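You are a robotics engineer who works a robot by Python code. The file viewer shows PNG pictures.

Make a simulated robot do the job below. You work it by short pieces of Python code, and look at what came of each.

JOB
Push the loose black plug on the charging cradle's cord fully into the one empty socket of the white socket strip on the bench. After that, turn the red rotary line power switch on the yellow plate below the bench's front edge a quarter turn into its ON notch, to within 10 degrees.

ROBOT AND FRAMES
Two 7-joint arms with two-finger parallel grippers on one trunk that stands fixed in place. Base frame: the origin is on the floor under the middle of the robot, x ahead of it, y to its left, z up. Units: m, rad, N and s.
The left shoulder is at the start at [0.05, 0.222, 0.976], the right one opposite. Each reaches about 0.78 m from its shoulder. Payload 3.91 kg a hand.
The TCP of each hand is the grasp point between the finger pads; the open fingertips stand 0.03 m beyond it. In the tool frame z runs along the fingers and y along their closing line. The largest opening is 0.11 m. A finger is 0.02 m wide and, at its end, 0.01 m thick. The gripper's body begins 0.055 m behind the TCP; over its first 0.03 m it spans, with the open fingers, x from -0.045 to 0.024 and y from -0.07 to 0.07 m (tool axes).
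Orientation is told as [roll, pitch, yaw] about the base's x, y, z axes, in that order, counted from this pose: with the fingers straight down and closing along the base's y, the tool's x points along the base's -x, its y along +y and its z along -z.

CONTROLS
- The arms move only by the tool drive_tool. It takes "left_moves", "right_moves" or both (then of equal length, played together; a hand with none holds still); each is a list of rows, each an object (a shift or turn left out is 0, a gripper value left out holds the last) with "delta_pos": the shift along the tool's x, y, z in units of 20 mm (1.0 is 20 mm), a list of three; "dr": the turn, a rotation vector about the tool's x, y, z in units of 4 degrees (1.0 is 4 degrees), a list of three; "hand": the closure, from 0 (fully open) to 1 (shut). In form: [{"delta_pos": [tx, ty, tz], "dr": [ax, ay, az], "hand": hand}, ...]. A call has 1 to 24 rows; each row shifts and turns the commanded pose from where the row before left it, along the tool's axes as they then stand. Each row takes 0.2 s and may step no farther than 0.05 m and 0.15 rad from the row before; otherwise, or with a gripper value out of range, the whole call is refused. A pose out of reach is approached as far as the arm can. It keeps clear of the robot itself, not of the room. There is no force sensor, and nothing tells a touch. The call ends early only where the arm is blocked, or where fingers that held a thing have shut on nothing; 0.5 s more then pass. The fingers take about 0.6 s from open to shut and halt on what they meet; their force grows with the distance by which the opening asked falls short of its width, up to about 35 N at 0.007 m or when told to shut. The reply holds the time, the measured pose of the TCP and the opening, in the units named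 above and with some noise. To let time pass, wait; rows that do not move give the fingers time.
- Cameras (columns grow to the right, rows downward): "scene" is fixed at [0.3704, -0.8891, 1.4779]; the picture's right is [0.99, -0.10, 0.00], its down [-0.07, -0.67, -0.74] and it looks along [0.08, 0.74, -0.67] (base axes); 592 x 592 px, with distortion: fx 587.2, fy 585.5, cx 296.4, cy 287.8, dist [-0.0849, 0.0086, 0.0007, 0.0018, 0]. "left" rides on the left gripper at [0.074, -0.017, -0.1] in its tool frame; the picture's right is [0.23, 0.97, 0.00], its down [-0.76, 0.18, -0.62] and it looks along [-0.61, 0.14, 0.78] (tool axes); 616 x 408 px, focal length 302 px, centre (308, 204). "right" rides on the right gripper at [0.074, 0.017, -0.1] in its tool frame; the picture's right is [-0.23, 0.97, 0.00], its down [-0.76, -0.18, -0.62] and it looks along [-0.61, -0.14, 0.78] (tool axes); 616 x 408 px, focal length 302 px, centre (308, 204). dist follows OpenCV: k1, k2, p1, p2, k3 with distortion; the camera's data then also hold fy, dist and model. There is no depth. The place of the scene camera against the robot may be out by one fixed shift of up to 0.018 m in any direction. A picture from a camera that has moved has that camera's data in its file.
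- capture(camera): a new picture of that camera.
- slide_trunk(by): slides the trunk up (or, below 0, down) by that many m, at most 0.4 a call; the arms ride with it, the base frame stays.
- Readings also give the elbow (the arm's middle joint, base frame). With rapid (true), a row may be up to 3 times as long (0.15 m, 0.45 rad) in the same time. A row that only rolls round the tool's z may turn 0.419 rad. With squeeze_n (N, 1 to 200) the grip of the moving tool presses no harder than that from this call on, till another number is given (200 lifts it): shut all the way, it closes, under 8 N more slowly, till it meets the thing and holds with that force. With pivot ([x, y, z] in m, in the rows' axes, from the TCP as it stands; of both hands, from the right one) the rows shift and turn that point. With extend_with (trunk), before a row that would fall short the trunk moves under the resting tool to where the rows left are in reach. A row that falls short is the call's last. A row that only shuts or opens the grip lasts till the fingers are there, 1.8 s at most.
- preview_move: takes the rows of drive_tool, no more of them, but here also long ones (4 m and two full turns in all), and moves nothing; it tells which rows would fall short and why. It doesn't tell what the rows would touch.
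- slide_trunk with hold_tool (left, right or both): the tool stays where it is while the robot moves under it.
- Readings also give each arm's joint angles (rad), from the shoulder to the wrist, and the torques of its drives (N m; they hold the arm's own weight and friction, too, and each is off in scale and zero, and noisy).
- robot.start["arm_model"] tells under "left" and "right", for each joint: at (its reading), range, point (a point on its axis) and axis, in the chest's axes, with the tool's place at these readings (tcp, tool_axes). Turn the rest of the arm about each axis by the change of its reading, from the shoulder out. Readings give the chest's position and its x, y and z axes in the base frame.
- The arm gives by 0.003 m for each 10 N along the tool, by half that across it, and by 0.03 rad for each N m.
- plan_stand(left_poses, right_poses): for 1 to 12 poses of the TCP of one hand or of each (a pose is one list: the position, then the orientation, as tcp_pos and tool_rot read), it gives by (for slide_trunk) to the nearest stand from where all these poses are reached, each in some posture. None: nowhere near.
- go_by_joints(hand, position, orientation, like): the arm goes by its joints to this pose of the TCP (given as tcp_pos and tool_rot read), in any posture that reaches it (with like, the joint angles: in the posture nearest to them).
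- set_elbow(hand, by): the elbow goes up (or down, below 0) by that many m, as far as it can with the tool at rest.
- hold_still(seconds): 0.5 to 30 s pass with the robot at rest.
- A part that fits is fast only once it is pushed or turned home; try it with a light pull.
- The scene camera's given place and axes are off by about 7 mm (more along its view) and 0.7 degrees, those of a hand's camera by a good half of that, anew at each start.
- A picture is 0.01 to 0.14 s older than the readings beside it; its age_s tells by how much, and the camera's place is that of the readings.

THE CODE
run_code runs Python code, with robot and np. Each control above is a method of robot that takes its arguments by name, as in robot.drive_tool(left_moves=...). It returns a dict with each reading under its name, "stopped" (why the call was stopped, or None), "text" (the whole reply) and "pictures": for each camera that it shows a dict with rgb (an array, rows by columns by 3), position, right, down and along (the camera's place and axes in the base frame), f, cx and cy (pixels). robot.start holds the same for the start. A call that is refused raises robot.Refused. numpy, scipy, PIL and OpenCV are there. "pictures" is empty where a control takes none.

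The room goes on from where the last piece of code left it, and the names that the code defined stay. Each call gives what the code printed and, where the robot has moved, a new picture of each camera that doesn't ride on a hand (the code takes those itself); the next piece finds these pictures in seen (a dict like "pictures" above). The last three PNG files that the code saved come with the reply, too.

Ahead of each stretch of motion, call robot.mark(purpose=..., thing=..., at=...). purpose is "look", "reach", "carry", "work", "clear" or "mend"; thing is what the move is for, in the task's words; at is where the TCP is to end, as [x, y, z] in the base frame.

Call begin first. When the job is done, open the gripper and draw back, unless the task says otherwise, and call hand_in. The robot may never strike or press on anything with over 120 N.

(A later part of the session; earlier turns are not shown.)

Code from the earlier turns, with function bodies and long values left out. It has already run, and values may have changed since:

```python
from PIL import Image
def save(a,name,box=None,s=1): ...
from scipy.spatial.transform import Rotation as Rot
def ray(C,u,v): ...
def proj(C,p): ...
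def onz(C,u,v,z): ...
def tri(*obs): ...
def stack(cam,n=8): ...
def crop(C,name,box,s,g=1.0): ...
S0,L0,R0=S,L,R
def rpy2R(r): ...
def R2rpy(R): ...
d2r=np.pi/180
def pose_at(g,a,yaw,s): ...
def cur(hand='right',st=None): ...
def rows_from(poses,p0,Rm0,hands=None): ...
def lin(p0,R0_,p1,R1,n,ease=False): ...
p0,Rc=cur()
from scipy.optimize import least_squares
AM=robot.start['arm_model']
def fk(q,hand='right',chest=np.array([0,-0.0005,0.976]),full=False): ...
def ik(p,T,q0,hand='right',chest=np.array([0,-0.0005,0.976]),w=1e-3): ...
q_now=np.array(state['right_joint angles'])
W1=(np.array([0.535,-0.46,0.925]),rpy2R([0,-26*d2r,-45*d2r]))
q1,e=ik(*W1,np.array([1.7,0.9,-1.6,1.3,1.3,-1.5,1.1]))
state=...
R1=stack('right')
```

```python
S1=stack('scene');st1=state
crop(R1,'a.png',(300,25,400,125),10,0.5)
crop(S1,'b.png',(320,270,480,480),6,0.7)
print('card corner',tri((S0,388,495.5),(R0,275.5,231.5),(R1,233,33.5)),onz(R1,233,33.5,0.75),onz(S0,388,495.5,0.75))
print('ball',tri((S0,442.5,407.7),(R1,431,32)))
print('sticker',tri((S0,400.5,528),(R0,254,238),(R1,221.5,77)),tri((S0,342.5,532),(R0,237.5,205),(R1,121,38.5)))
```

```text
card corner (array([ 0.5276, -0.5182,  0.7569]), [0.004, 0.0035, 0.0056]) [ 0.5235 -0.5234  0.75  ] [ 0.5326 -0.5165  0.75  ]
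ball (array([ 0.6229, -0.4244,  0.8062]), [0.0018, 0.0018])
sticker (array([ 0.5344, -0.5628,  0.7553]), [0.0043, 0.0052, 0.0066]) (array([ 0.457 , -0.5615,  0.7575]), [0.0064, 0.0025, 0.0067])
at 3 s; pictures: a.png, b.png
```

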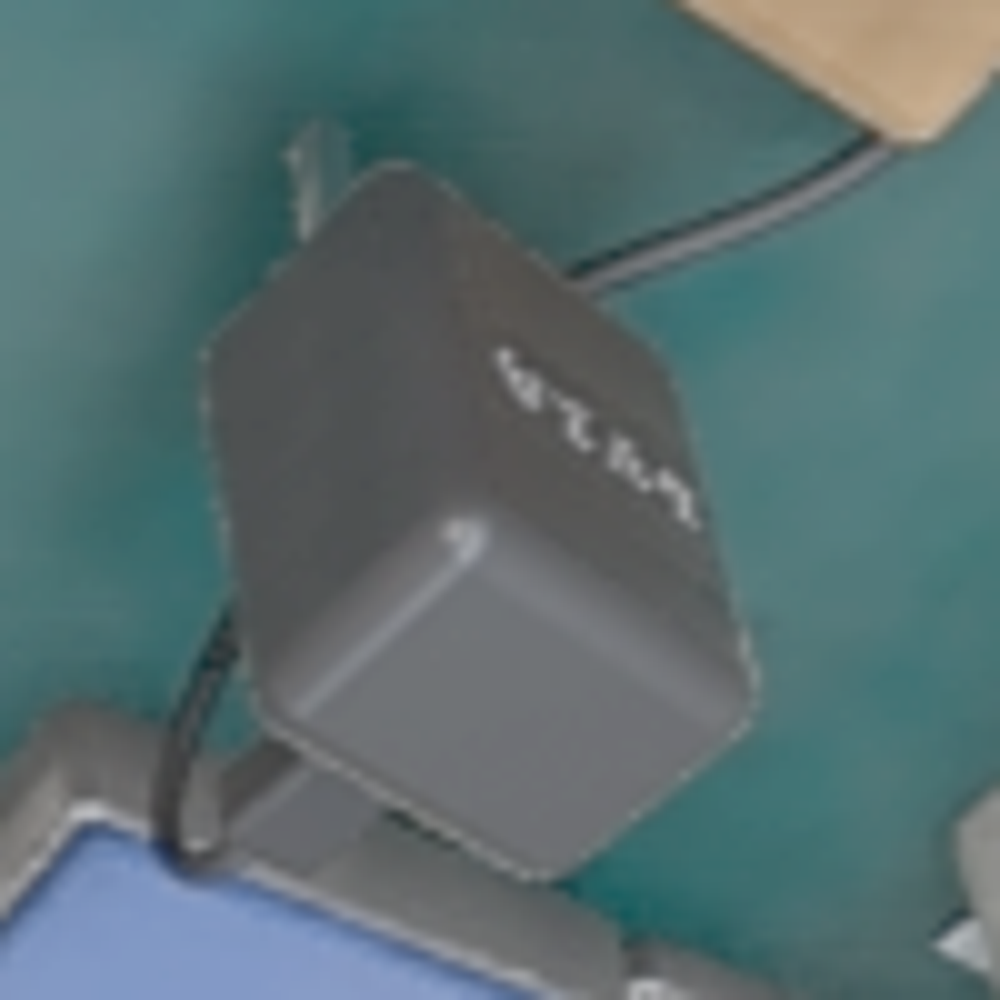

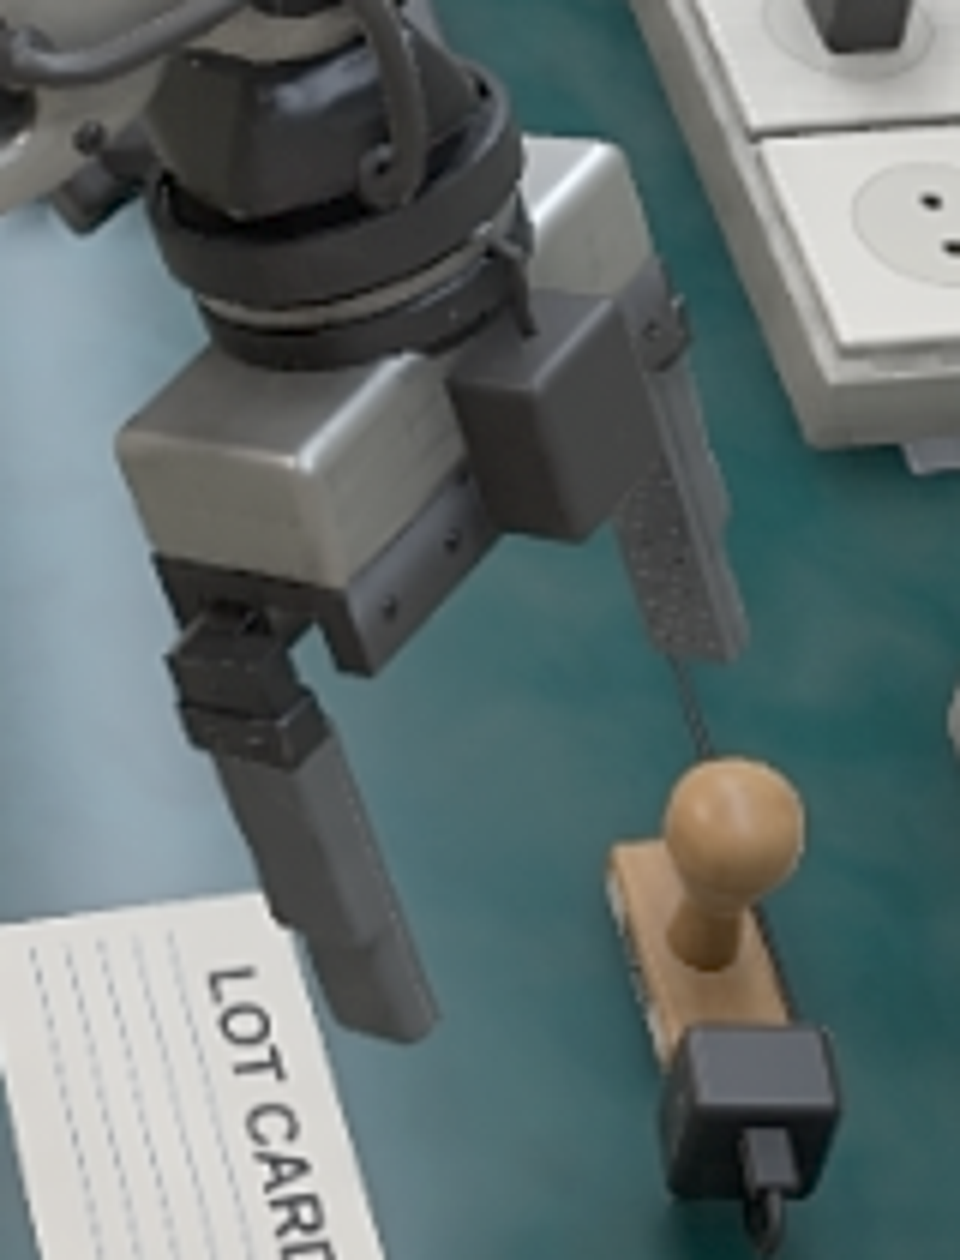

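```python
def toolpts(st,pts,hand='right'):
    p,T=cur(hand,st);return p+np.array(pts)@T.T
tips=[[0.01,-0.055,0.03],[-0.01,-0.055,0.03],[0.01,0.055,0.03],[-0.01,0.055,0.03]]
print(proj(R1,toolpts(st1,tips)));print(proj(S1,toolpts(st1,tips)))
from PIL import ImageDraw
def tiles(items,name,h=12,s=12,cols=4,g=0.7):
    W=2*h*s;n=len(items);im=Image.new('RGB',(cols*(W+4),((n+cols-1)//cols)*(W+4)))
    for i,(C,u,v) in enumerate(items):
        a=(255*(C['rgb']/255.)**g).astype(np.uint8)
        t=Image.fromarray(a).transform((W,W),Image.EXTENT,(u-h,v-h,u+h,v+h),Image.BICUBIC)
        d=ImageDraw.Draw(t);c=W//2
        for k in (-1,1):
            d.line([(c+k*5,c),(c+k*16,c)],fill=(255,0,255));d.line([(c,c+k*5),(c,c+k*16)],fill=(255,0,255))
        d.text((3,3),'%d: %.1f,%.1f'%(i,u,v),fill=(255,0,0))
        im.paste(t,((i%cols)*(W+4),(i//cols)*(W+4)))
    im.save(name)
tiles([(R1,192.5,169),(R1,208.5,199),(R1,425.5,118.5),(R1,425,152.5),
 (S0,365.5,418.5),(R0,347,216.5),(L0,30,94),(S0,316,424.5),(R0,337,179.5),(L0,2.5,22),(S0,388,495.5),(R0,275.5,231.5),(R1,233,33.5),(S0,332.5,504),(R0,258.5,198),(R1,152,1)],'a.png')
tiles([(S0,400.5,528),(R0,254,238),(R1,221.5,77),(S0,342.5,532),(R0,237.5,205),(R1,121,38.5),(S0,519.5,377),(R1,590,70),(S0,532,403.5),(R1,520,114),(S0,460.5,505),(R1,309,106),(S0,505,500.5),(R1,358,126.5),(S0,526.8,455.5),(R1,416.5,147.5)],'b.png')
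tiles([(L0,285,136),(L0,295.5,138.5),(R0,559,171.5),(R0,569.5,169.5),(S0,336,269),(L0,180,122),(L0,407,172),(L0,393,197),(S1,442,379),(S1,388,442),(S0,155,350),(S0,270,192),(R1,607,13),(S0,490,370.5),(R0,422,116.5),(R0,471.5,105.5)],'c.png')
```

```text
[[198.3212 161.4746]
 [215.1064 193.1729]
 [427.406  112.0876]
 [426.9072 151.2831]]
[[369.9983 426.3557]
 [383.5741 430.1814]
 [418.0128 370.2574]
 [431.3155 372.6874]]
at 3 s; pictures: a.png, b.png, c.png
```

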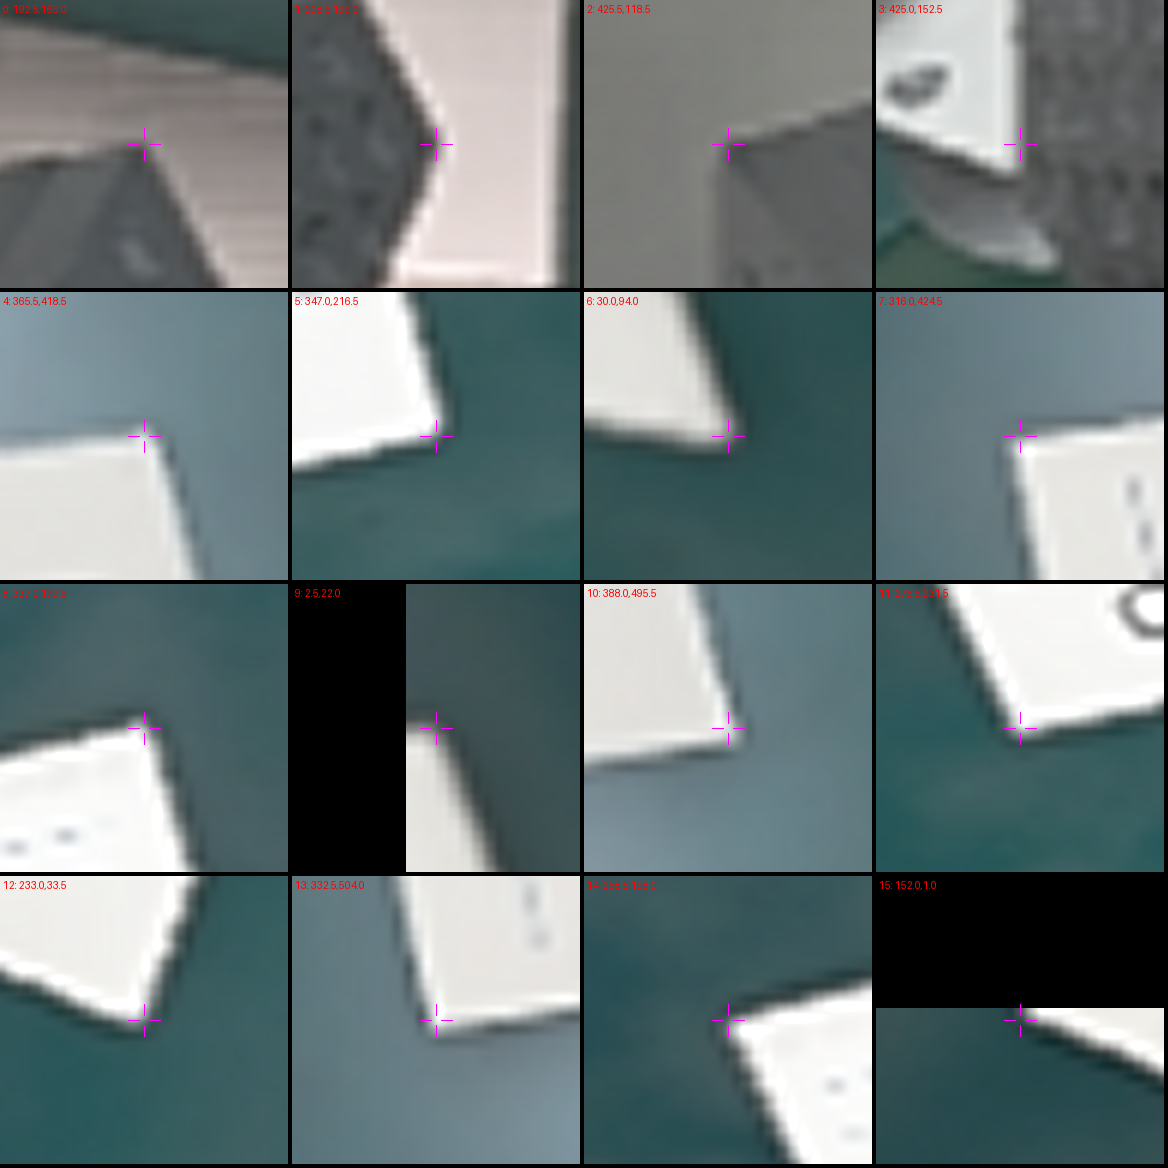

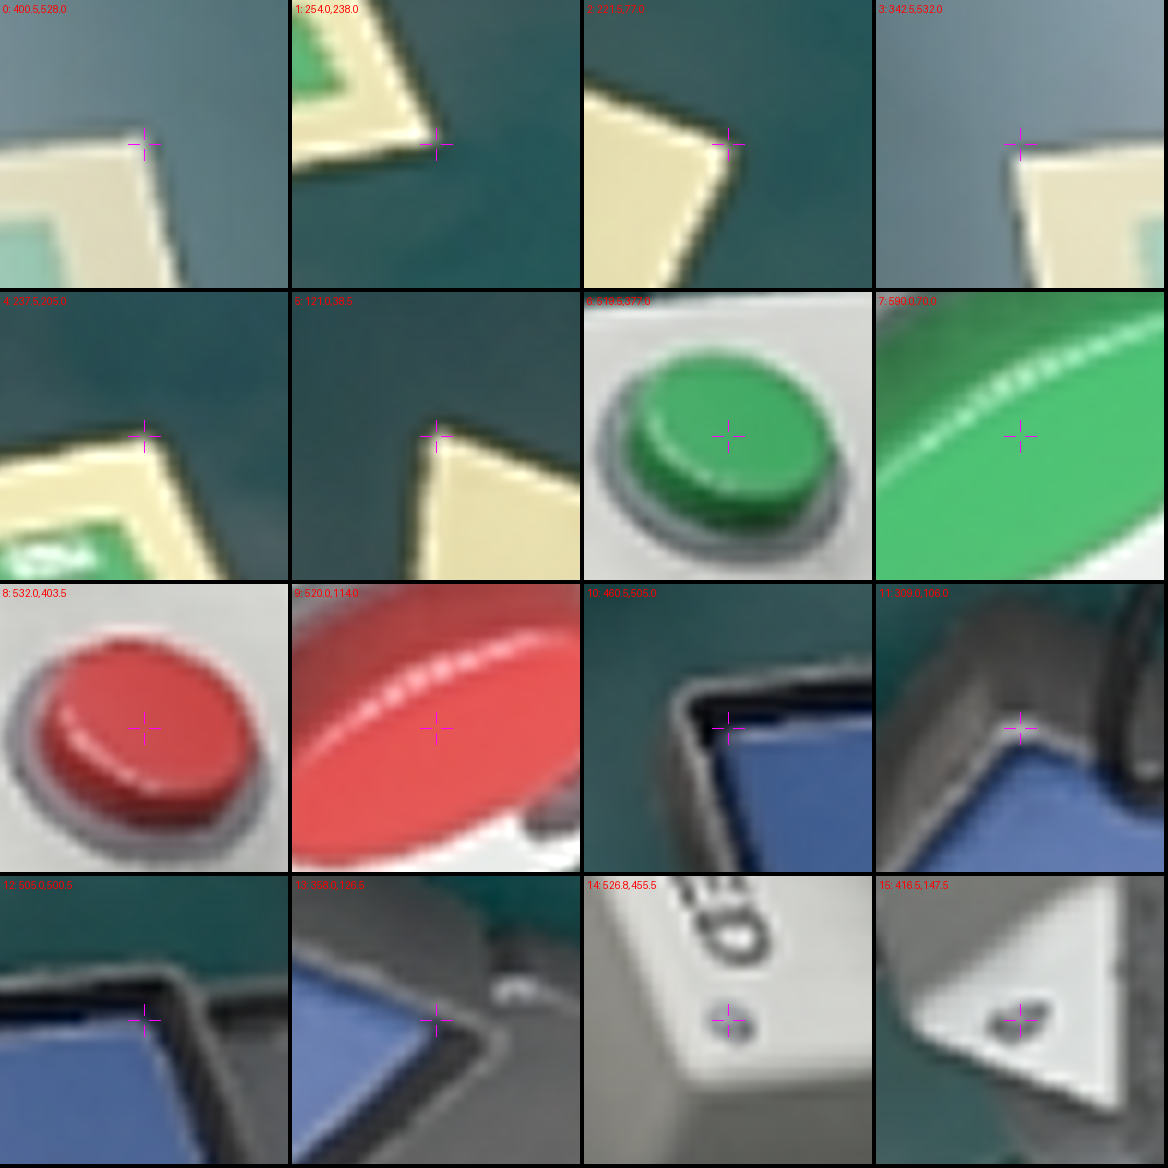

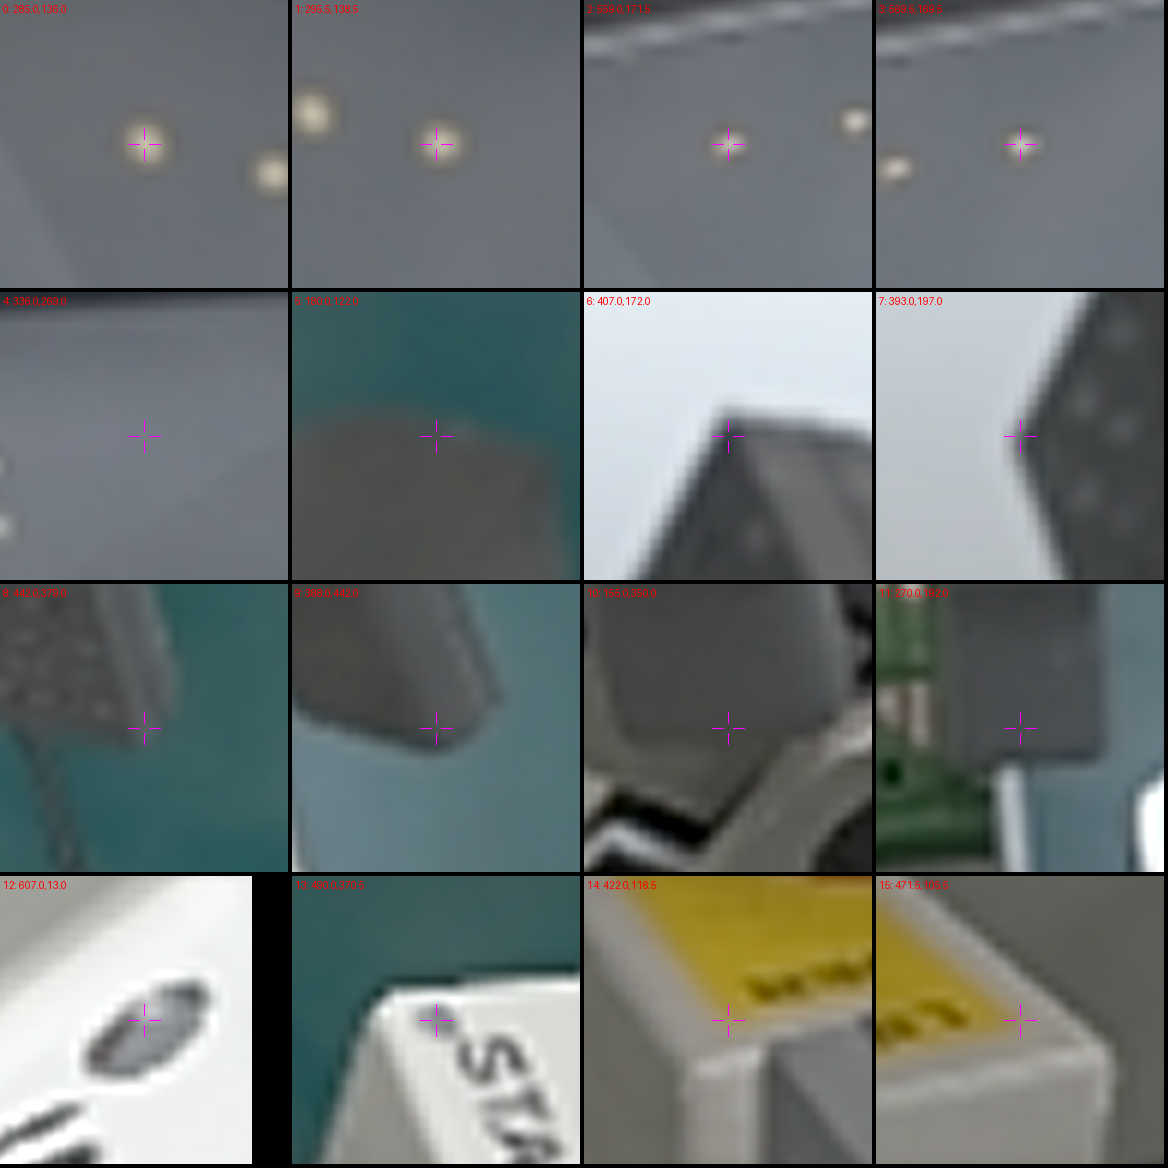

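```python
for C in (S0,S1): C['cam']='scene'
for C in (R0,R1): C['cam']='right'
L0['cam']='left'
st0=robot.start
PT={ 'c1':[(S0,366.0,417.9),(R0,347.6,216.7),(L0,30.9,95.0)],
 'c2':[(S0,315.2,424.3),(R0,337.3,178.9),(L0,2.8,21.6)],
 'c3':[(S0,388.7,496.6),(R0,275.1,232.1),(R1,233.2,34.2)],
 'c4':[(S0,332.0,505.0),(R0,258.3,197.9),(R1,151.9,0.6)],
 's1':[(S0,400.8,527.2),(R0,254.1,238),(R1,222.0,77.1)],
 's2':[(S0,341.9,532.7),(R0,238.1,204.6),(R1,120.7,37.7)],
 'k1':[(S0,526.9,455.9),(R1,416.4,147.6)],
 'k2':[(S0,490,370.5),(R1,607.2,13.9)],
 'p1':[(L0,285.1,136),(R0,559.1,171.5),(S0,324,276.5)],
 'p2':[(L0,295.8,138.5),(R0,569.6,169.5),(S0,323.2,271.5)],
 'ball':[(S0,442.5,407.7),(R1,431,32)],
 'y1':[(R0,422,116.8),(L0,183.3,21.8)],'y2':[(R0,471.8,105.6),(L0,241,37)],
}
FLAT=['c1','c2','c3','c4','s1','s2']
# finger obs: (C,state,hand,sx,sy,u,v)
FO=[(R1,st1,'right',1,-1,192.8,168.7),(R1,st1,'right',-1,-1,209,199),(R1,st1,'right',1,1,424.8,118.7),
    (S1,st1,'right',-1,1,441.0,380.7),(S1,st1,'right',1,1,429.5,377.7),
    (L0,st0,'left',1,1,406.7,169.8),(L0,st0,'left',-1,1,392,197),(L0,st0,'left',1,-1,189.8,124)]
CAL={k:np.zeros(6) for k in('scene','right','left')}
def cor(C,cal=None):
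    c=(cal or CAL)[C['cam']];M=np.stack([C['right'],C['down'],C['along']],1)
    U,_,Vt=np.linalg.svd(M);M=U@Vt
    D=dict(C);D['position']=C['position']+M@c[:3];M2=M@Rot.from_rotvec(c[3:]).as_matrix()
    D['right'],D['down'],D['along']=M2.T;return D
def bundle():
    global CAL,P3,ZB,FW
    names=list(PT);x0=np.r_[np.zeros(18),0.75,0.009,0.03,np.concatenate([tri(*PT[n])[0] for n in names])]
    def f(x,pr=False):
        cal={'scene':x[:6],'right':x[6:12],'left':x[12:18]};r=[];cc={}
        def c_(C):
            if id(C) not in cc: cc[id(C)]=cor(C,cal)
            return cc[id(C)]
        for i,n in enumerate(names):
            p=x[21+3*i:24+3*i];e=[proj(c_(C),p)[0]-[u,v] for C,u,v in PT[n]]
            r+=list(np.ravel(e)/0.6)
            if n in FLAT: r.append((p[2]-x[18])/0.0004)
            if pr: print(n,p,np.round(np.ravel(e),1))
        for C,st,h,sx,sy,u,v in FO:
            e=proj(c_(C),toolpts(st,[[sx*x[19],sy*st[h+'_gripper_width']/2,x[20]]],h))[0]-[u,v];r+=list(e/1.0)
            if pr: print('f',e.round(1))
        r+=list(x[:3]/0.012)+list(x[3:6]/0.01)+list(x[6:9]/0.003)+list(x[9:12]/0.006)+list(x[12:15]/0.003)+list(x[15:18]/0.006)+[(x[19]-0.009)/0.001,(x[20]-0.03)/0.001]
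        return np.array(r)
    s=least_squares(f,x0,x_scale=0.01);x=s.x;f(x,True)
    CAL={'scene':x[:6],'right':x[6:12],'left':x[12:18]};ZB=x[18];FW=x[19:21];P3={n:x[21+3*i:24+3*i] for i,n in enumerate(names)}
    sd=np.sqrt(np.diag(np.linalg.inv(s.jac.T@s.jac)))
    print(CAL,x[18:21],'cost',s.cost,'sd',sd[:21])
bundle()
```

```text
c1 [ 0.5191 -0.3852  0.7555] [ 0.7 -0.1  0.1 -0.8 -0.1 -0.1]
c2 [ 0.4408 -0.3899  0.7554] [-0.4 -0.3 -0.4  0.  -0.   0.3]
c3 [ 0.5231 -0.5158  0.7559] [-1.6  1.1  0.  -1.8  1.4  0.3]
c4 [ 0.4617 -0.5212  0.7544] [10.   0.6  2.7  6.1 -6.  -1.4]
s1 [ 0.5292 -0.5589  0.7557] [-2.4  0.7 -0.7 -1.4  2.1  0.5]
s2 [ 0.451  -0.5584  0.7558] [-3.9 -0.  -0.7 -1.1  2.3  0.4]
k1 [ 0.7048 -0.5053  0.8137] [-0.3  0.4  0.3  0.2]
k2 [ 0.7051 -0.357   0.8129] [-0.1  0.2  0.1  0. ]
p1 [ 0.4943 -0.0715  0.7677] [ 0.4 -0.3 -0.5  0.3 -0.1 -0.5]
p2 [ 0.4946 -0.0572  0.7674] [ 0.4 -0.3 -0.4  0.5 -0.1 -0.4]
ball [ 0.6132 -0.4195  0.8145] [-0.6  0.5  0.3  0.2]
y1 [ 0.4163 -0.2338  0.6559] [ 0.1 -0.4 -0.2  0.3]
y2 [ 0.4156 -0.1553  0.6575] [-0.   0.1  0.1 -0.1]
f [ 2.  -0.6]
f [ 1.9 -1.7]
f [-2.5  0.5]
f [-1.1 -3.5]
f [-2.2 -2.9]
f [-0.1  0.1]
f [0.1 0.8]
f [-0.5 -0.5]
{'scene': array([-0.018 ,  0.0061, -0.0021,  0.011 ,  0.0047, -0.0246]), 'right': array([ 0.0037, -0.0019, -0.0005,  0.0034, -0.0096, -0.0007]), 'left': array([ 0.    ,  0.0002, -0.0066,  0.0045,  0.0086, -0.0024])} [0.7555 0.0094 0.0296] cost 361.2398562604386 sd [0.0047 0.0046 0.0035 0.0053 0.0051 0.0037 0.0005 0.0008 0.0008 0.0027
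 0.0022 0.0023 0.0006 0.0009 0.001  0.0038 0.0029 0.0025 0.0017 0.0002
 0.0009]
at 3 s; pictures: none, as the robot has not moved
```

```python
PT['c4']=PT['c4'][:2]
bundle()
# rounded box silhouette fit
def rb_sdf(p,half,r):
    q=np.abs(p)-(half-r);return np.linalg.norm(np.maximum(q,0),axis=-1)+np.minimum(q.max(-1),0)-r
def sil_res(C,uv,c,Rm,half,r):
    out=[]
    for u,v in uv:
        o,d=ray(C,u,v);t0=(c-o)@d;ts=t0+np.linspace(-0.04,0.04,321)
        P=(o+ts[:,None]*d-c)@Rm;out.append(rb_sdf(P,half,r).min()/t0*C['f'])
    return out
e1=np.array([(250,295),(330,210),(450,185),(550,270),(630,325),(685,400),(715,510),(740,610),(720,752),(640,815),(580,860),(480,860),(380,797),(300,748),(243,640),(225,510),(208,400),(397,158),(535,882)])/10+[300,25]
e0=np.array([(350,556),(480,553),(541,600),(549,670),(540,750),(522,815),(320,850),(370,849),(258,780),(252,710),(275,610)])/10+[405,385]
SIL=[(R1,e1),(S0,e0)]
def fitplug(SIL):
    cs=[(cor(C),e) for C,e in SIL]
    def f(x):
        Rm=Rot.from_euler('z',x[3]).as_matrix();r=[]
        for C,e in cs: r+=sil_res(C,e,x[:3],Rm,x[4:7],x[7])
        return np.r_[r,(x[7]-0.003)/0.002]
    s=least_squares(f,[0.605,-0.485,0.795,-0.1,0.016,0.011,0.02,0.003],x_scale=[.01,.01,.01,1,.01,.01,.01,.01],diff_step=1e-4)
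    print(s.x,s.x[3]/d2r,s.fun.round(1));return s.x
PL=fitplug(SIL)
```

```text
c1 [ 0.5158 -0.3844  0.7601] [ 0.8 -0.1  0.2 -0.6 -0.1 -0.3]
c2 [ 0.4381 -0.3884  0.76  ] [-0.2  0.1 -0.   0.   0.   0.1]
c3 [ 0.5223 -0.5133  0.7602] [ 0.7  0.5  0.3 -0.2 -0.2 -0.3]
c4 [ 0.4448 -0.5171  0.7601] [-0.1  0.3  0.3  0.1]
s1 [ 0.528  -0.5556  0.7599] [-0.2 -0.3 -0.4 -0.   0.1  0.2]
s2 [ 0.452  -0.5552  0.7598] [-0.1 -0.2 -0.1  1.  -0.2 -0. ]
k1 [ 0.7015 -0.5041  0.8157] [ 0.1 -0.1 -0.1 -0. ]
k2 [ 0.7009 -0.3587  0.816 ] [-0.   0.1  0.   0. ]
p1 [ 0.4931 -0.0734  0.7708] [ 0.2 -0.2 -0.2  0.2 -0.  -0.2]
p2 [ 0.4935 -0.0592  0.7705] [ 0.2 -0.3 -0.1  0.4 -0.  -0. ]
ball [ 0.61   -0.4193  0.8186] [-0.4  0.4  0.2  0.1]
y1 [ 0.4151 -0.2343  0.6605] [ 0.1 -0.5 -0.3  0.4]
y2 [ 0.4149 -0.1565  0.6617] [ 0. -0. -0.  0.]
f [0.4 0.2]
f [ 0.5 -0.7]
f [-0.5 -0. ]
f [ 0.  -0.7]
f [-1.  -0.2]
f [-0. -0.]
f [0.5 0.5]
f [-0.4 -0.1]
{'scene': array([-0.0126, -0.0059,  0.0005,  0.0024, -0.0015, -0.0084]), 'right': array([ 0.0031, -0.0029,  0.0022,  0.0019, -0.0063,  0.003 ]), 'left': array([ 0.0012, -0.0001, -0.0062,  0.0042,  0.0011, -0.0014])} [0.76   0.0093 0.0301] cost 14.924074566298593 sd [0.0047 0.0046 0.0034 0.0052 0.0051 0.0038 0.0005 0.0008 0.0008 0.0027
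 0.0022 0.0023 0.0006 0.0009 0.001  0.0038 0.0029 0.0025 0.0017 0.0002
 0.0009]
[ 0.6003 -0.4814  0.7987 -0.1319  0.0164  0.0119  0.0199  0.0031] -7.559354499189145 [ 0.3  0.3 -0.1 -0.5  0.1  0.3  0.3  0.1  0.1  0.  -0.2  0.5  0.2  0.1
  0.1 -0.3 -0.5 -0.1 -0.1 -0.4  0.1 -0.1 -0.6 -0.1  0.4 -0.  -0.2  0.
 -0.3  0.3  0. ]
at 3 s; pictures: none, as the robot has not moved
```

```python
cS=cor(S0)
for z in (0.79,0.795,0.8,0.805): print(z,onz(cS,475.2,303.6,z),onz(cS,479,311.2,z))
A_=38;S_=0.015
g=np.array([PL[0],PL[1],PL[2]+0.006])
Hov=pose_at(g+[-0.002,0.003,0.062],A_,-90,S_);G=pose_at(g,A_,-95,S_)
I_=pose_at([0.737,-0.213,0.825],A_,0,S_)
p0,Rc=cur()
path=lin(p0,Rc,*Hov,8)+lin(*Hov,*G,4)+lin(*G,*Hov,2)+lin(*Hov,*I_,10)
print(robot.preview_move(right_moves=rows_from(path,p0,Rc))['text'])
q=np.array(state['right_joint angles'])
for p,T in path:
    q,e=ik(p,T,q);print(p,q,round(e,4))
```

```text
0.79 [ 0.7396 -0.1903  0.79  ] [ 0.74   -0.2092  0.79  ]
0.795 [ 0.7368 -0.1953  0.795 ] [ 0.7373 -0.2141  0.795 ]
0.8 [ 0.7341 -0.2003  0.8   ] [ 0.7345 -0.219   0.8   ]
0.805 [ 0.7313 -0.2053  0.805 ] [ 0.7317 -0.2238  0.805 ]
every row is in reach
[ 0.5424 -0.4605  0.92  ] [ 1.7867  1.0187 -1.5163  1.3478  1.1765 -1.6515  1.1466] 0.0
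[ 0.5504 -0.4618  0.9141] [ 1.7752  0.9727 -1.5347  1.3004  1.1337 -1.6633  1.2362] 0.0
[ 0.5583 -0.463   0.9082] [ 1.7629  0.9223 -1.5525  1.2416  1.0953 -1.6762  1.3204] 0.0
[ 0.5663 -0.4642  0.9022] [ 1.7497  0.867  -1.5694  1.17    1.0614 -1.689   1.3983] 0.0
[ 0.5743 -0.4655  0.8963] [ 1.7356  0.8061 -1.5854  1.0834  1.0316 -1.7003  1.4689] 0.0
[ 0.5823 -0.4667  0.8904] [ 1.7203  0.7379 -1.6003  0.9782  1.0057 -1.7084  1.5305] 0.0
[ 0.5903 -0.4679  0.8845] [ 1.7038  0.6595 -1.6145  0.8479  0.9832 -1.7106  1.5803] 0.0
[ 0.5983 -0.4691  0.8786] [ 1.6852  0.5628 -1.6281  0.6762  0.9634 -1.7014  1.6117] 0.0
[ 0.599  -0.4699  0.8631] [ 1.6564  0.5496 -1.6294  0.6483  0.9633 -1.6835  1.6345] 0.0
[ 0.5997 -0.4707  0.8476] [ 1.6274  0.5325 -1.6304  0.6125  0.9634 -1.6636  1.654 ] 0.0
[ 0.6004 -0.4714  0.8321] [ 1.5983  0.5105 -1.6311  0.567   0.9637 -1.6412  1.6693] 0.0
[ 0.6011 -0.4722  0.8166] [ 1.5689  0.482  -1.6312  0.5082  0.9645 -1.6153  1.6789] 0.0
[ 0.5997 -0.4707  0.8476] [ 1.6273  0.5325 -1.6301  0.6125  0.9631 -1.6637  1.6539] 0.0
[ 0.5983 -0.4691  0.8786] [ 1.685   0.5628 -1.6276  0.6761  0.963  -1.7015  1.6116] 0.0
[ 0.6112 -0.4435  0.8744] [ 1.6799  0.583  -1.6236  0.7988  0.9659 -1.6608  1.5744] 0.0
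[ 0.6242 -0.4179  0.8702] [ 1.6733  0.5892 -1.6199  0.8859  0.9682 -1.6071  1.5198] 0.0
[ 0.6371 -0.3923  0.866 ] [ 1.6655  0.5865 -1.6156  0.9472  0.9716 -1.5439  1.4513] 0.0
[ 0.6501 -0.3667  0.8619] [ 1.6561  0.5769 -1.61    0.9868  0.978  -1.4731  1.3697] 0.0
[ 0.663  -0.3411  0.8577] [ 1.6451  0.5611 -1.6024  1.0061  0.9895 -1.3962  1.2743] 0.0
[ 0.676  -0.3155  0.8535] [ 1.6322  0.5387 -1.592   1.005   1.0086 -1.3151  1.163 ] 0.0
[ 0.6889 -0.2898  0.8493] [ 1.6172  0.5087 -1.5776  0.982   1.0383 -1.2318  1.0327] 0.0
[ 0.7019 -0.2642  0.8452] [ 1.5999  0.469  -1.5575  0.9342  1.0819 -1.1498  0.8784] 0.0
[ 0.7148 -0.2386  0.841 ] [ 1.5804  0.4159 -1.5283  0.8558  1.1425 -1.0737  0.6927] 0.0
[ 0.7278 -0.213   0.8368] [ 1.5593  0.3426 -1.4846  0.7346  1.2224 -1.01    0.4648] 0.0
at 3 s; pictures: scene
```

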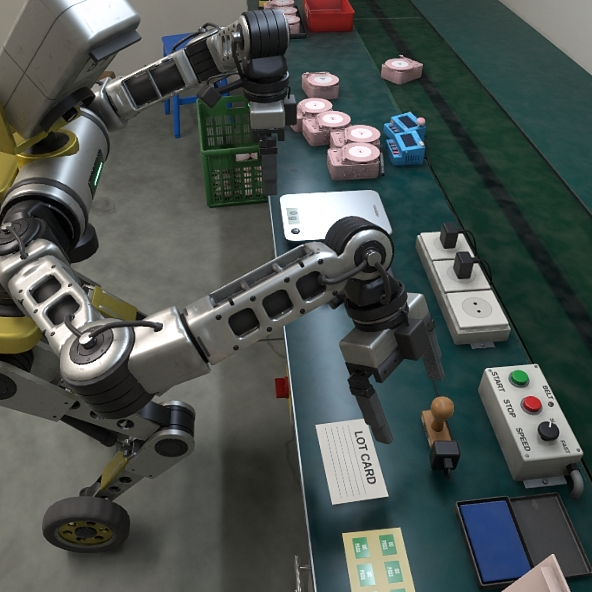

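```python
CMD=W1
def drive(path,hands=None,**kw):
    global state,CMD
    state=robot.drive_tool(right_moves=rows_from(path,*CMD,hands),**kw);CMD=path[-1]
    p,T=cur()
    print('stopped',state['stopped'],'t',state['time_s'],'tcp',p,'rot',state['right_tool_rot'],'w',state['right_gripper_width'])
    print(' err',p-CMD[0],Rot.from_matrix(T@CMD[1].T).as_rotvec(),'q',state['right_joint angles'],'tau',state['right_joint torques'],'chest',state['chest position'])
robot.mark(purpose='reach',thing='loose black plug',at=[float(x) for x in G[0]])
drive(lin(*CMD,*Hov,7),list(np.linspace(0,0.45,8)[1:]))
st2=state;R2=stack('right');R2['cam']='right';S2=stack('scene');S2['cam']='scene'
def boxdraw(C,c,Rm,half,name,box,s,g=0.6,extra=[]):
    a=(255*(C['rgb']/255.)**g).astype(np.uint8)
    im=Image.fromarray(a).crop(box);im=im.resize((im.width*s,im.height*s),Image.BICUBIC);d=ImageDraw.Draw(im)
    cc=cor(C);sg=np.array([[i,j,k] for i in(-1,1) for j in(-1,1) for k in(-1,1)])
    uv=(proj(cc,c+(sg*half)@Rm.T)-box[:2])*s
    for i in range(8):
        for j in range(i):
            if np.abs(sg[i]-sg[j]).sum()==2: d.line([tuple(uv[i]),tuple(uv[j])],fill=(255,255,0))
    for p in extra:
        u,v=(proj(cc,p)[0]-box[:2])*s;d.ellipse([u-3,v-3,u+3,v+3],outline=(255,0,0))
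    im.save(name)
boxdraw(R2,PL[:3],Rot.from_euler('z',PL[3]).as_matrix(),PL[4:7],'r.png',(0,0,616,408),2)
```

```text
stopped None t 5.0 tcp [ 0.5979 -0.4681  0.879 ] rot [-0.001, -0.66, -1.574] w 0.0599
 err [-0.0004  0.001   0.0004] [ 0.0032  0.0008 -0.0038] q [1.672, 0.557, -1.583, 0.663, 0.929, -1.71, 1.599] tau [14.11, -0.24, 3.76, -0.75, -0.5, -0.13, 0.01] chest [0.0002, -0.0001, 0.9737]
at 5 s; pictures: scene, r.png
```

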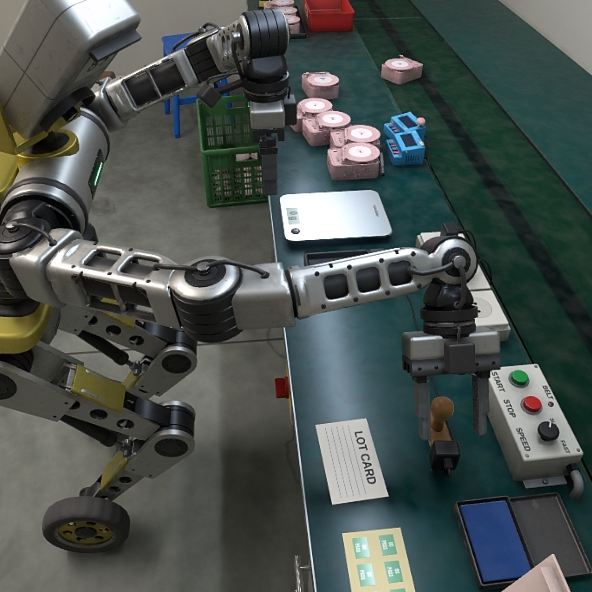

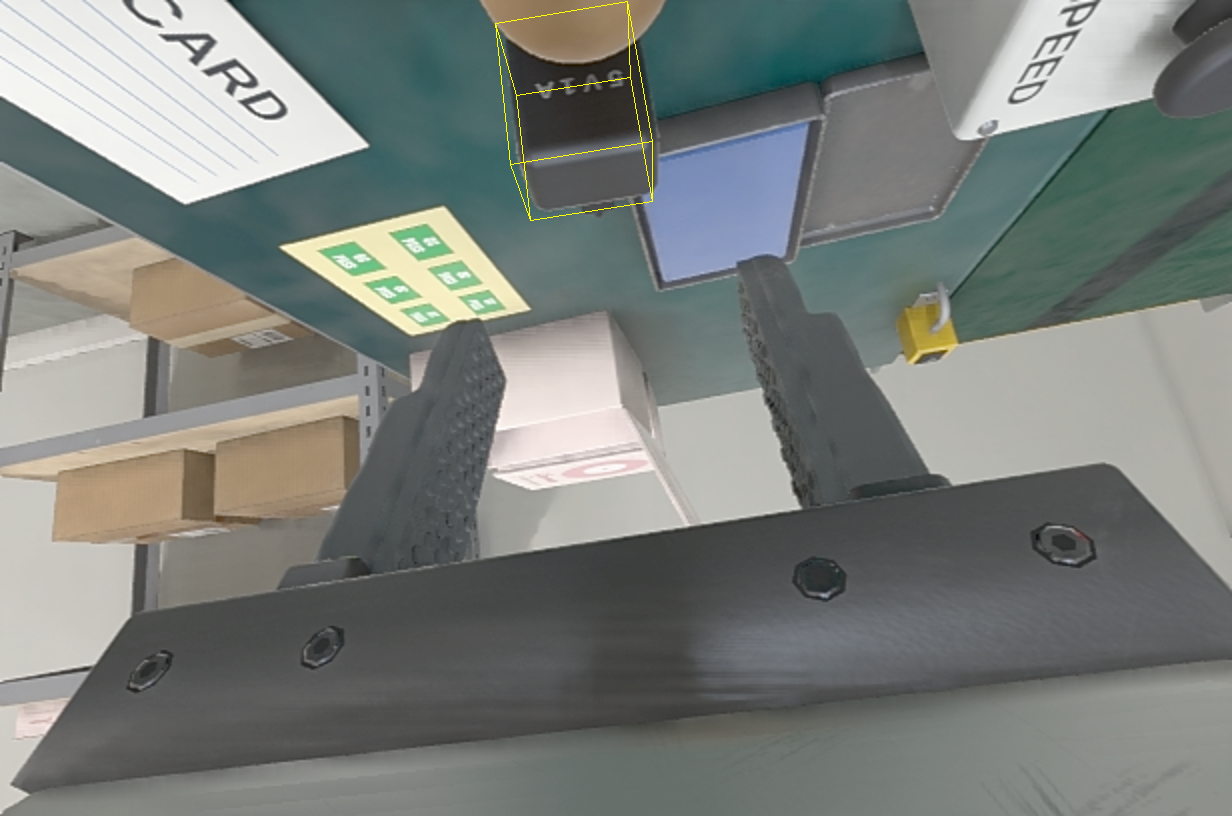

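```python
tiles([(R2,184.5,73),(R2,92.5,102),(R2,222,103),(R2,139.5,123),(R2,494,63.5),(R2,265.5,155),(R1,190,148),(R2,206,168),(R1,110.5,129),(R2,240.5,159.5),(R2,253,189),(R2,368.5,130.5),(S2,474,434),(S2,428,438),(R0,197,247.5),(R2,403,62)],'a.png')
crop(R2,'b.png',(235,5,345,115),10,0.5)
```

```text
at 5 s; pictures: a.png, b.png
```

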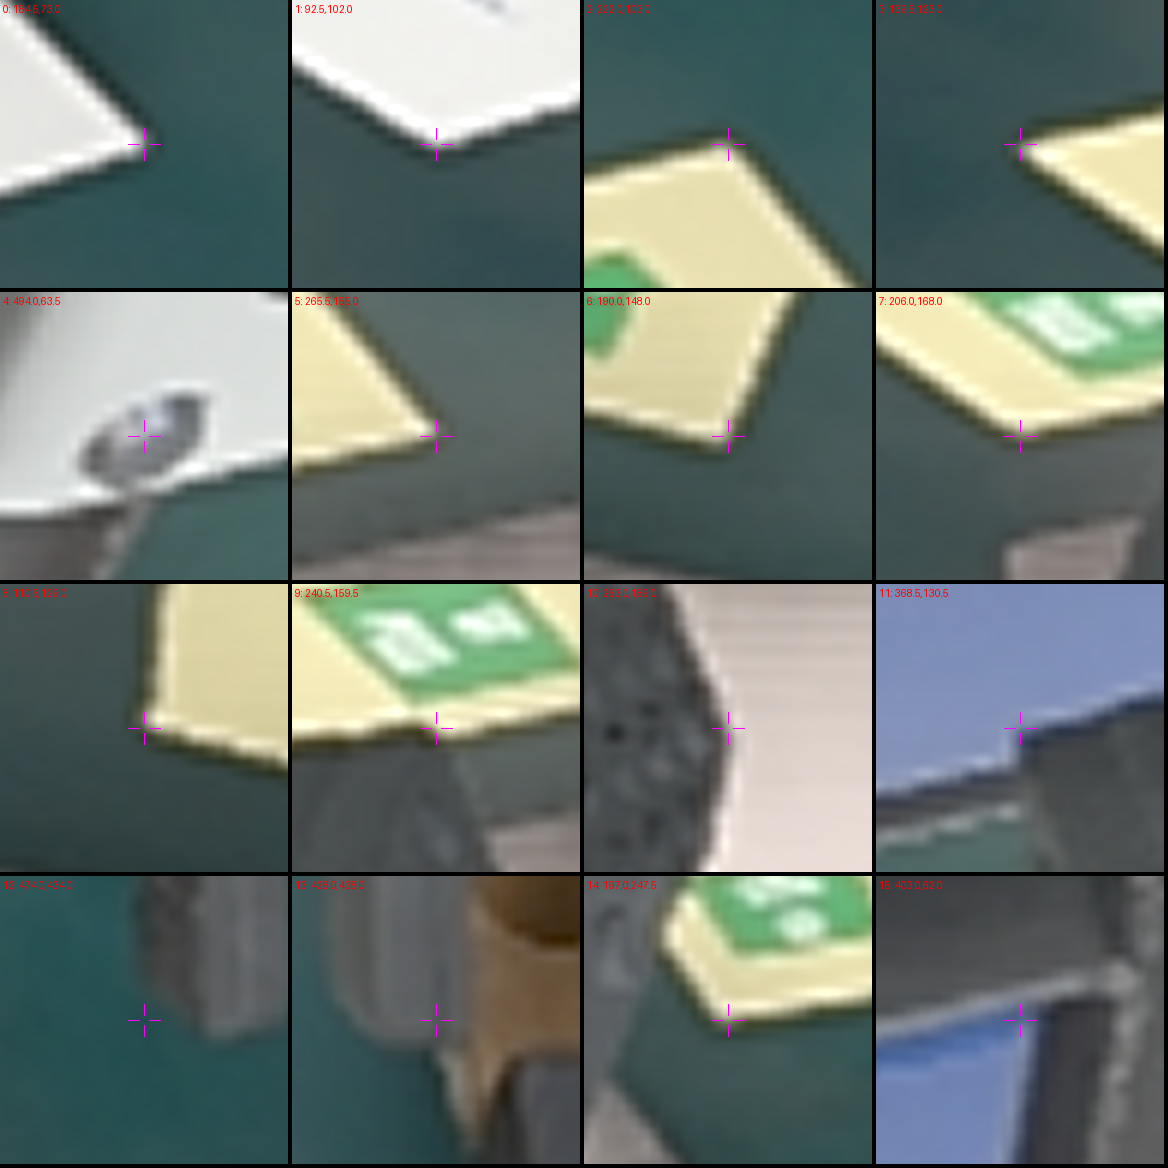

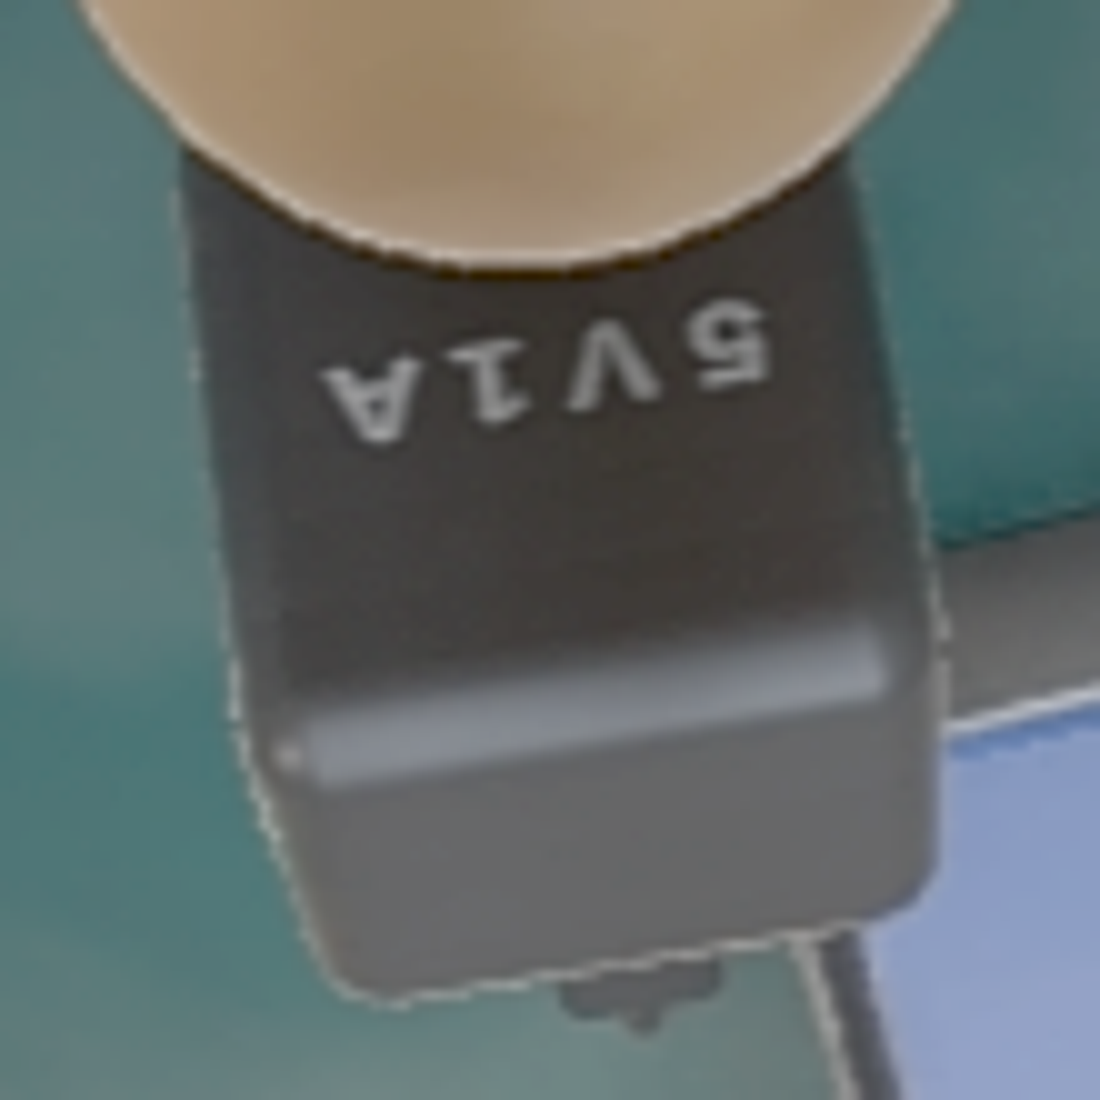

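```python
PT['c3'].append((R2,184.9,73.3));PT['c4'].append((R2,92.7,102.3));PT['s1'].append((R2,221.8,102.8));PT['s2'].append((R2,139.0,123.1));PT['k1'].append((R2,493.9,63.8))
PT['s3']=[(R2,265.7,154.9),(R1,189.9,148.7),(R0,196.6,247.6)];PT['s4']=[(R2,205.8,168.2),(R1,110.6,128.9)];FLAT+=['s3','s4']
FO+=[(R2,st2,'right',1,-1,240.6,159.8),(R2,st2,'right',-1,-1,253.2,189.8),(R2,st2,'right',1,1,368.0,131.4),(S2,st2,'right',-1,1,479,435.8)]
bundle()
e2=np.array([(185,200),(205,400),(232,650),(275,840),(315,940),(450,993),(760,940),(938,800),(938,620),(900,420),(862,210)])/10+[235,5]
SIL.append((R2,e2));PL=fitplug(SIL)
print(toolpts(st2,[[0,0,0]]),R2['position'])
```

```text
c1 [ 0.5151 -0.3861  0.76  ] [ 0.8 -0.1  0.3 -0.4 -0.1 -0.4]
c2 [ 0.4374 -0.39    0.7599] [-0.2  0.1  0.   0.   0.   0.1]
c3 [ 0.5211 -0.5148  0.7603] [ 0.5  0.4  0.2 -0.3 -0.4  0.1  0.  -0.6]
c4 [ 0.4437 -0.519   0.7603] [-0.   0.6 -0.  -0.  -0.1 -0.4]
s1 [ 0.5271 -0.557   0.7596] [-0.2 -0.4 -0.3 -0.1  0.4  0.3 -0.3  0.3]
s2 [ 0.451  -0.5566  0.7596] [ 0.  -0.1 -0.1  0.8  0.   0.2 -0.5  0.2]
k1 [ 0.7017 -0.5056  0.8139] [ 0.1  0.4  0.4 -0.7 -0.   0.3]
k2 [ 0.701  -0.3599  0.8148] [-0.   0.1  0.   0. ]
p1 [ 0.4935 -0.0744  0.7687] [ 0.2 -0.2 -0.2  0.2  0.1 -0.2]
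p2 [ 0.4939 -0.0601  0.7683] [ 0.2 -0.3 -0.1  0.4  0.  -0. ]
ball [ 0.6094 -0.4208  0.8179] [-0.6  0.5  0.3  0.1]
y1 [ 0.4147 -0.2361  0.6592] [ 0.1 -0.6 -0.3  0.4]
y2 [ 0.4146 -0.158   0.6599] [ 0.  -0.1 -0.   0. ]
s3 [ 0.5267 -0.6682  0.7599] [-0.4 -0.   0.3  0.1 -0.2  0.2]
s4 [ 0.4501 -0.6686  0.7599] [-0.6 -0.3  0.2  0.6]
f [ 3.3 -1. ]
f [ 3.1 -2. ]
f [ 3.1 -1.3]
f [ 0.3 -1.1]
f [-0.6 -0.6]
f [-0.1  0. ]
f [0.6 0.4]
f [-0.2  0.1]
f [-2.6  0.3]
f [-1.8  0.9]
f [-4.1  1.9]
f [-0.8 -1.4]
{'scene': array([-0.0149, -0.0099, -0.0005, -0.0033,  0.0008, -0.0064]), 'right': array([ 0.0017, -0.0023,  0.0028,  0.0038, -0.0073,  0.0018]), 'left': array([ 0.0018, -0.0001, -0.006 ,  0.0063, -0.0027, -0.0017])} [0.7599 0.0092 0.0306] cost 55.70062346921479 sd [0.0042 0.0041 0.0025 0.0045 0.0045 0.0035 0.0004 0.0007 0.0007 0.0021
 0.0015 0.0019 0.0006 0.0008 0.0009 0.0035 0.0026 0.0023 0.0007 0.0002
 0.0007]
[ 0.6    -0.4832  0.7974 -0.1377  0.0165  0.0119  0.0196  0.0028] -7.887692274153591 [ 0.5  0.5 -0.1 -0.5  0.1  0.   0.  -0.2  0.1  0.  -0.2  0.8  0.6  0.5
  0.2 -0.2 -0.4 -0.1  0.1  0.2  0.8 -0.3 -0.7 -0.6 -0.1 -0.4 -0.6  0.1
 -0.2  0.5 -0.2 -0.   0.1  0.1 -0.6 -0.2 -0.6  0.3  0.2  0.1  0.1 -0.1]
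[[ 0.5979 -0.4681  0.879 ]] [ 0.6165 -0.3505  0.9123]
at 5 s; pictures: none, as the robot has not moved
```

```python
def tool_ray(C,st,u,v,hand='right'):
    o,d=ray(cor(C),u,v);p,T=cur(hand,st);return T.T@(o-p),T.T@d
FOall=list(FO)
for keep in ('open','half','none'):
    FO=[f for f in FOall if f[0]['cam']=='left' or (keep=='open' and f[1] is st1) or (keep=='half' and f[1] is st2)]
    import io,contextlib
    b=io.StringIO()
    with contextlib.redirect_stdout(b): bundle()
    print(keep,CAL['right'],ZB,b.getvalue().split('cost')[1][:8])
    for C,st,h,sx,sy,u,v in FOall:
        if C['cam']=='right':
            o,d=tool_ray(C,st,u,v);print('  ',o+d*(0.03-o[2])/d[2])
    print('  screws',[ (lambda o,d:(o+d*(0.024-o[0])/d[0]))(*tool_ray(R2,st2,u,v)) for u,v in [(75,334.5),(161,323.5),(409.5,289),(531.5,272.5)]])
    with contextlib.redirect_stdout(b): x=fitplug(SIL)
    print('  plug',x)
```

```text
open [ 0.0035 -0.0027  0.0025  0.0024 -0.0107  0.0001] 0.7598270710656571  25.3158
   [ 0.0093 -0.0554  0.03  ]
   [-0.0099 -0.0558  0.03  ]
   [0.0092 0.0549 0.03  ]
   [ 0.0093 -0.0273  0.03  ]
   [-0.0087 -0.0274  0.03  ]
   [0.01   0.0331 0.03  ]
  screws [array([ 0.024 , -0.0409, -0.0624]), array([ 0.024 , -0.0206, -0.0624]), array([ 0.024 ,  0.0286, -0.062 ]), array([ 0.024 ,  0.0487, -0.0619])]
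  plug [ 0.6012 -0.483   0.7969 -0.1391  0.0166  0.0119  0.0201  0.003 ]
half [ 0.0002 -0.0019  0.0033  0.0053 -0.0053  0.0033] 0.7599017294358493  22.1260
   [ 0.0094 -0.0577  0.03  ]
   [-0.0096 -0.058   0.03  ]
   [0.0091 0.0523 0.03  ]
   [ 0.0093 -0.0297  0.03  ]
   [-0.0085 -0.0298  0.03  ]
   [0.0099 0.0305 0.03  ]
  screws [array([ 0.024 , -0.0437, -0.0621]), array([ 0.024 , -0.0236, -0.0622]), array([ 0.024 ,  0.0252, -0.0621]), array([ 0.024 ,  0.0453, -0.0621])]
  plug [ 0.5989 -0.4836  0.7977 -0.1323  0.0166  0.0118  0.0194  0.0028]
none [ 0.0019 -0.0007  0.0026  0.005  -0.0078  0.0025] 0.7611798089811664  17.1255
   [ 0.0079 -0.0573  0.03  ]
   [-0.0113 -0.0577  0.03  ]
   [0.0077 0.0538 0.03  ]
   [ 0.0079 -0.0291  0.03  ]
   [-0.0102 -0.0292  0.03  ]
   [0.0085 0.0318 0.03  ]
  screws [array([ 0.024 , -0.0413, -0.064 ]), array([ 0.024 , -0.0215, -0.0641]), array([ 0.024 ,  0.0266, -0.0639]), array([ 0.024 ,  0.0462, -0.0638])]
  plug [ 0.6    -0.4835  0.7987 -0.1331  0.0166  0.0119  0.0197  0.003 ]
at 5 s; pictures: none, as the robot has not moved
```

```python
FO=[f for f in FOall if f[1] is st2]
with contextlib.redirect_stdout(io.StringIO()): bundle();PL=fitplug(SIL)
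print(PL,P3['ball'])
g=np.array([PL[0]-0.0004,PL[1]+0.0003,PL[2]+0.0065])
G=pose_at(g,A_,-96.5,S_)
print('ball in tool',G[1].T@(P3['ball']-G[0]))
path=lin(*CMD,*G,6,True)
t=robot.preview_move(right_moves=rows_from(path,*CMD))['text'];print(t)
if 'every row' in t:
    drive(path,[0.5,0.55,None,None,None,None])
    st3=state;R3=stack('right');R3['cam']='right';S3=stack('scene');S3['cam']='scene'
    boxdraw(R3,PL[:3],Rot.from_euler('z',PL[3]).as_matrix(),PL[4:7],'r.png',(0,0,616,408),2)
    crop(S3,'b.png',(380,360,510,500),7,0.7)
```

```text
[ 0.5989 -0.4837  0.7979 -0.1337  0.0165  0.0118  0.0194  0.0028] [ 0.6083 -0.4217  0.8184]
ball in tool [ 0.0406  0.0028 -0.0345]
every row is in reach
stopped None t 6.6 tcp [ 0.6006 -0.4733  0.8157] rot [-0.003, -0.665, -1.675] w 0.049
 err [ 0.0011  0.0009 -0.0005] [-0.0015  0.0025  0.0074] q [1.552, 0.468, -1.564, 0.471, 0.904, -1.63, 1.667] tau [14.89, 0.53, 3.13, -0.68, -0.46, -0.17, 0.01] chest [0.0003, -0.0001, 0.9737]
at 7 s; pictures: scene, r.png, b.png
```

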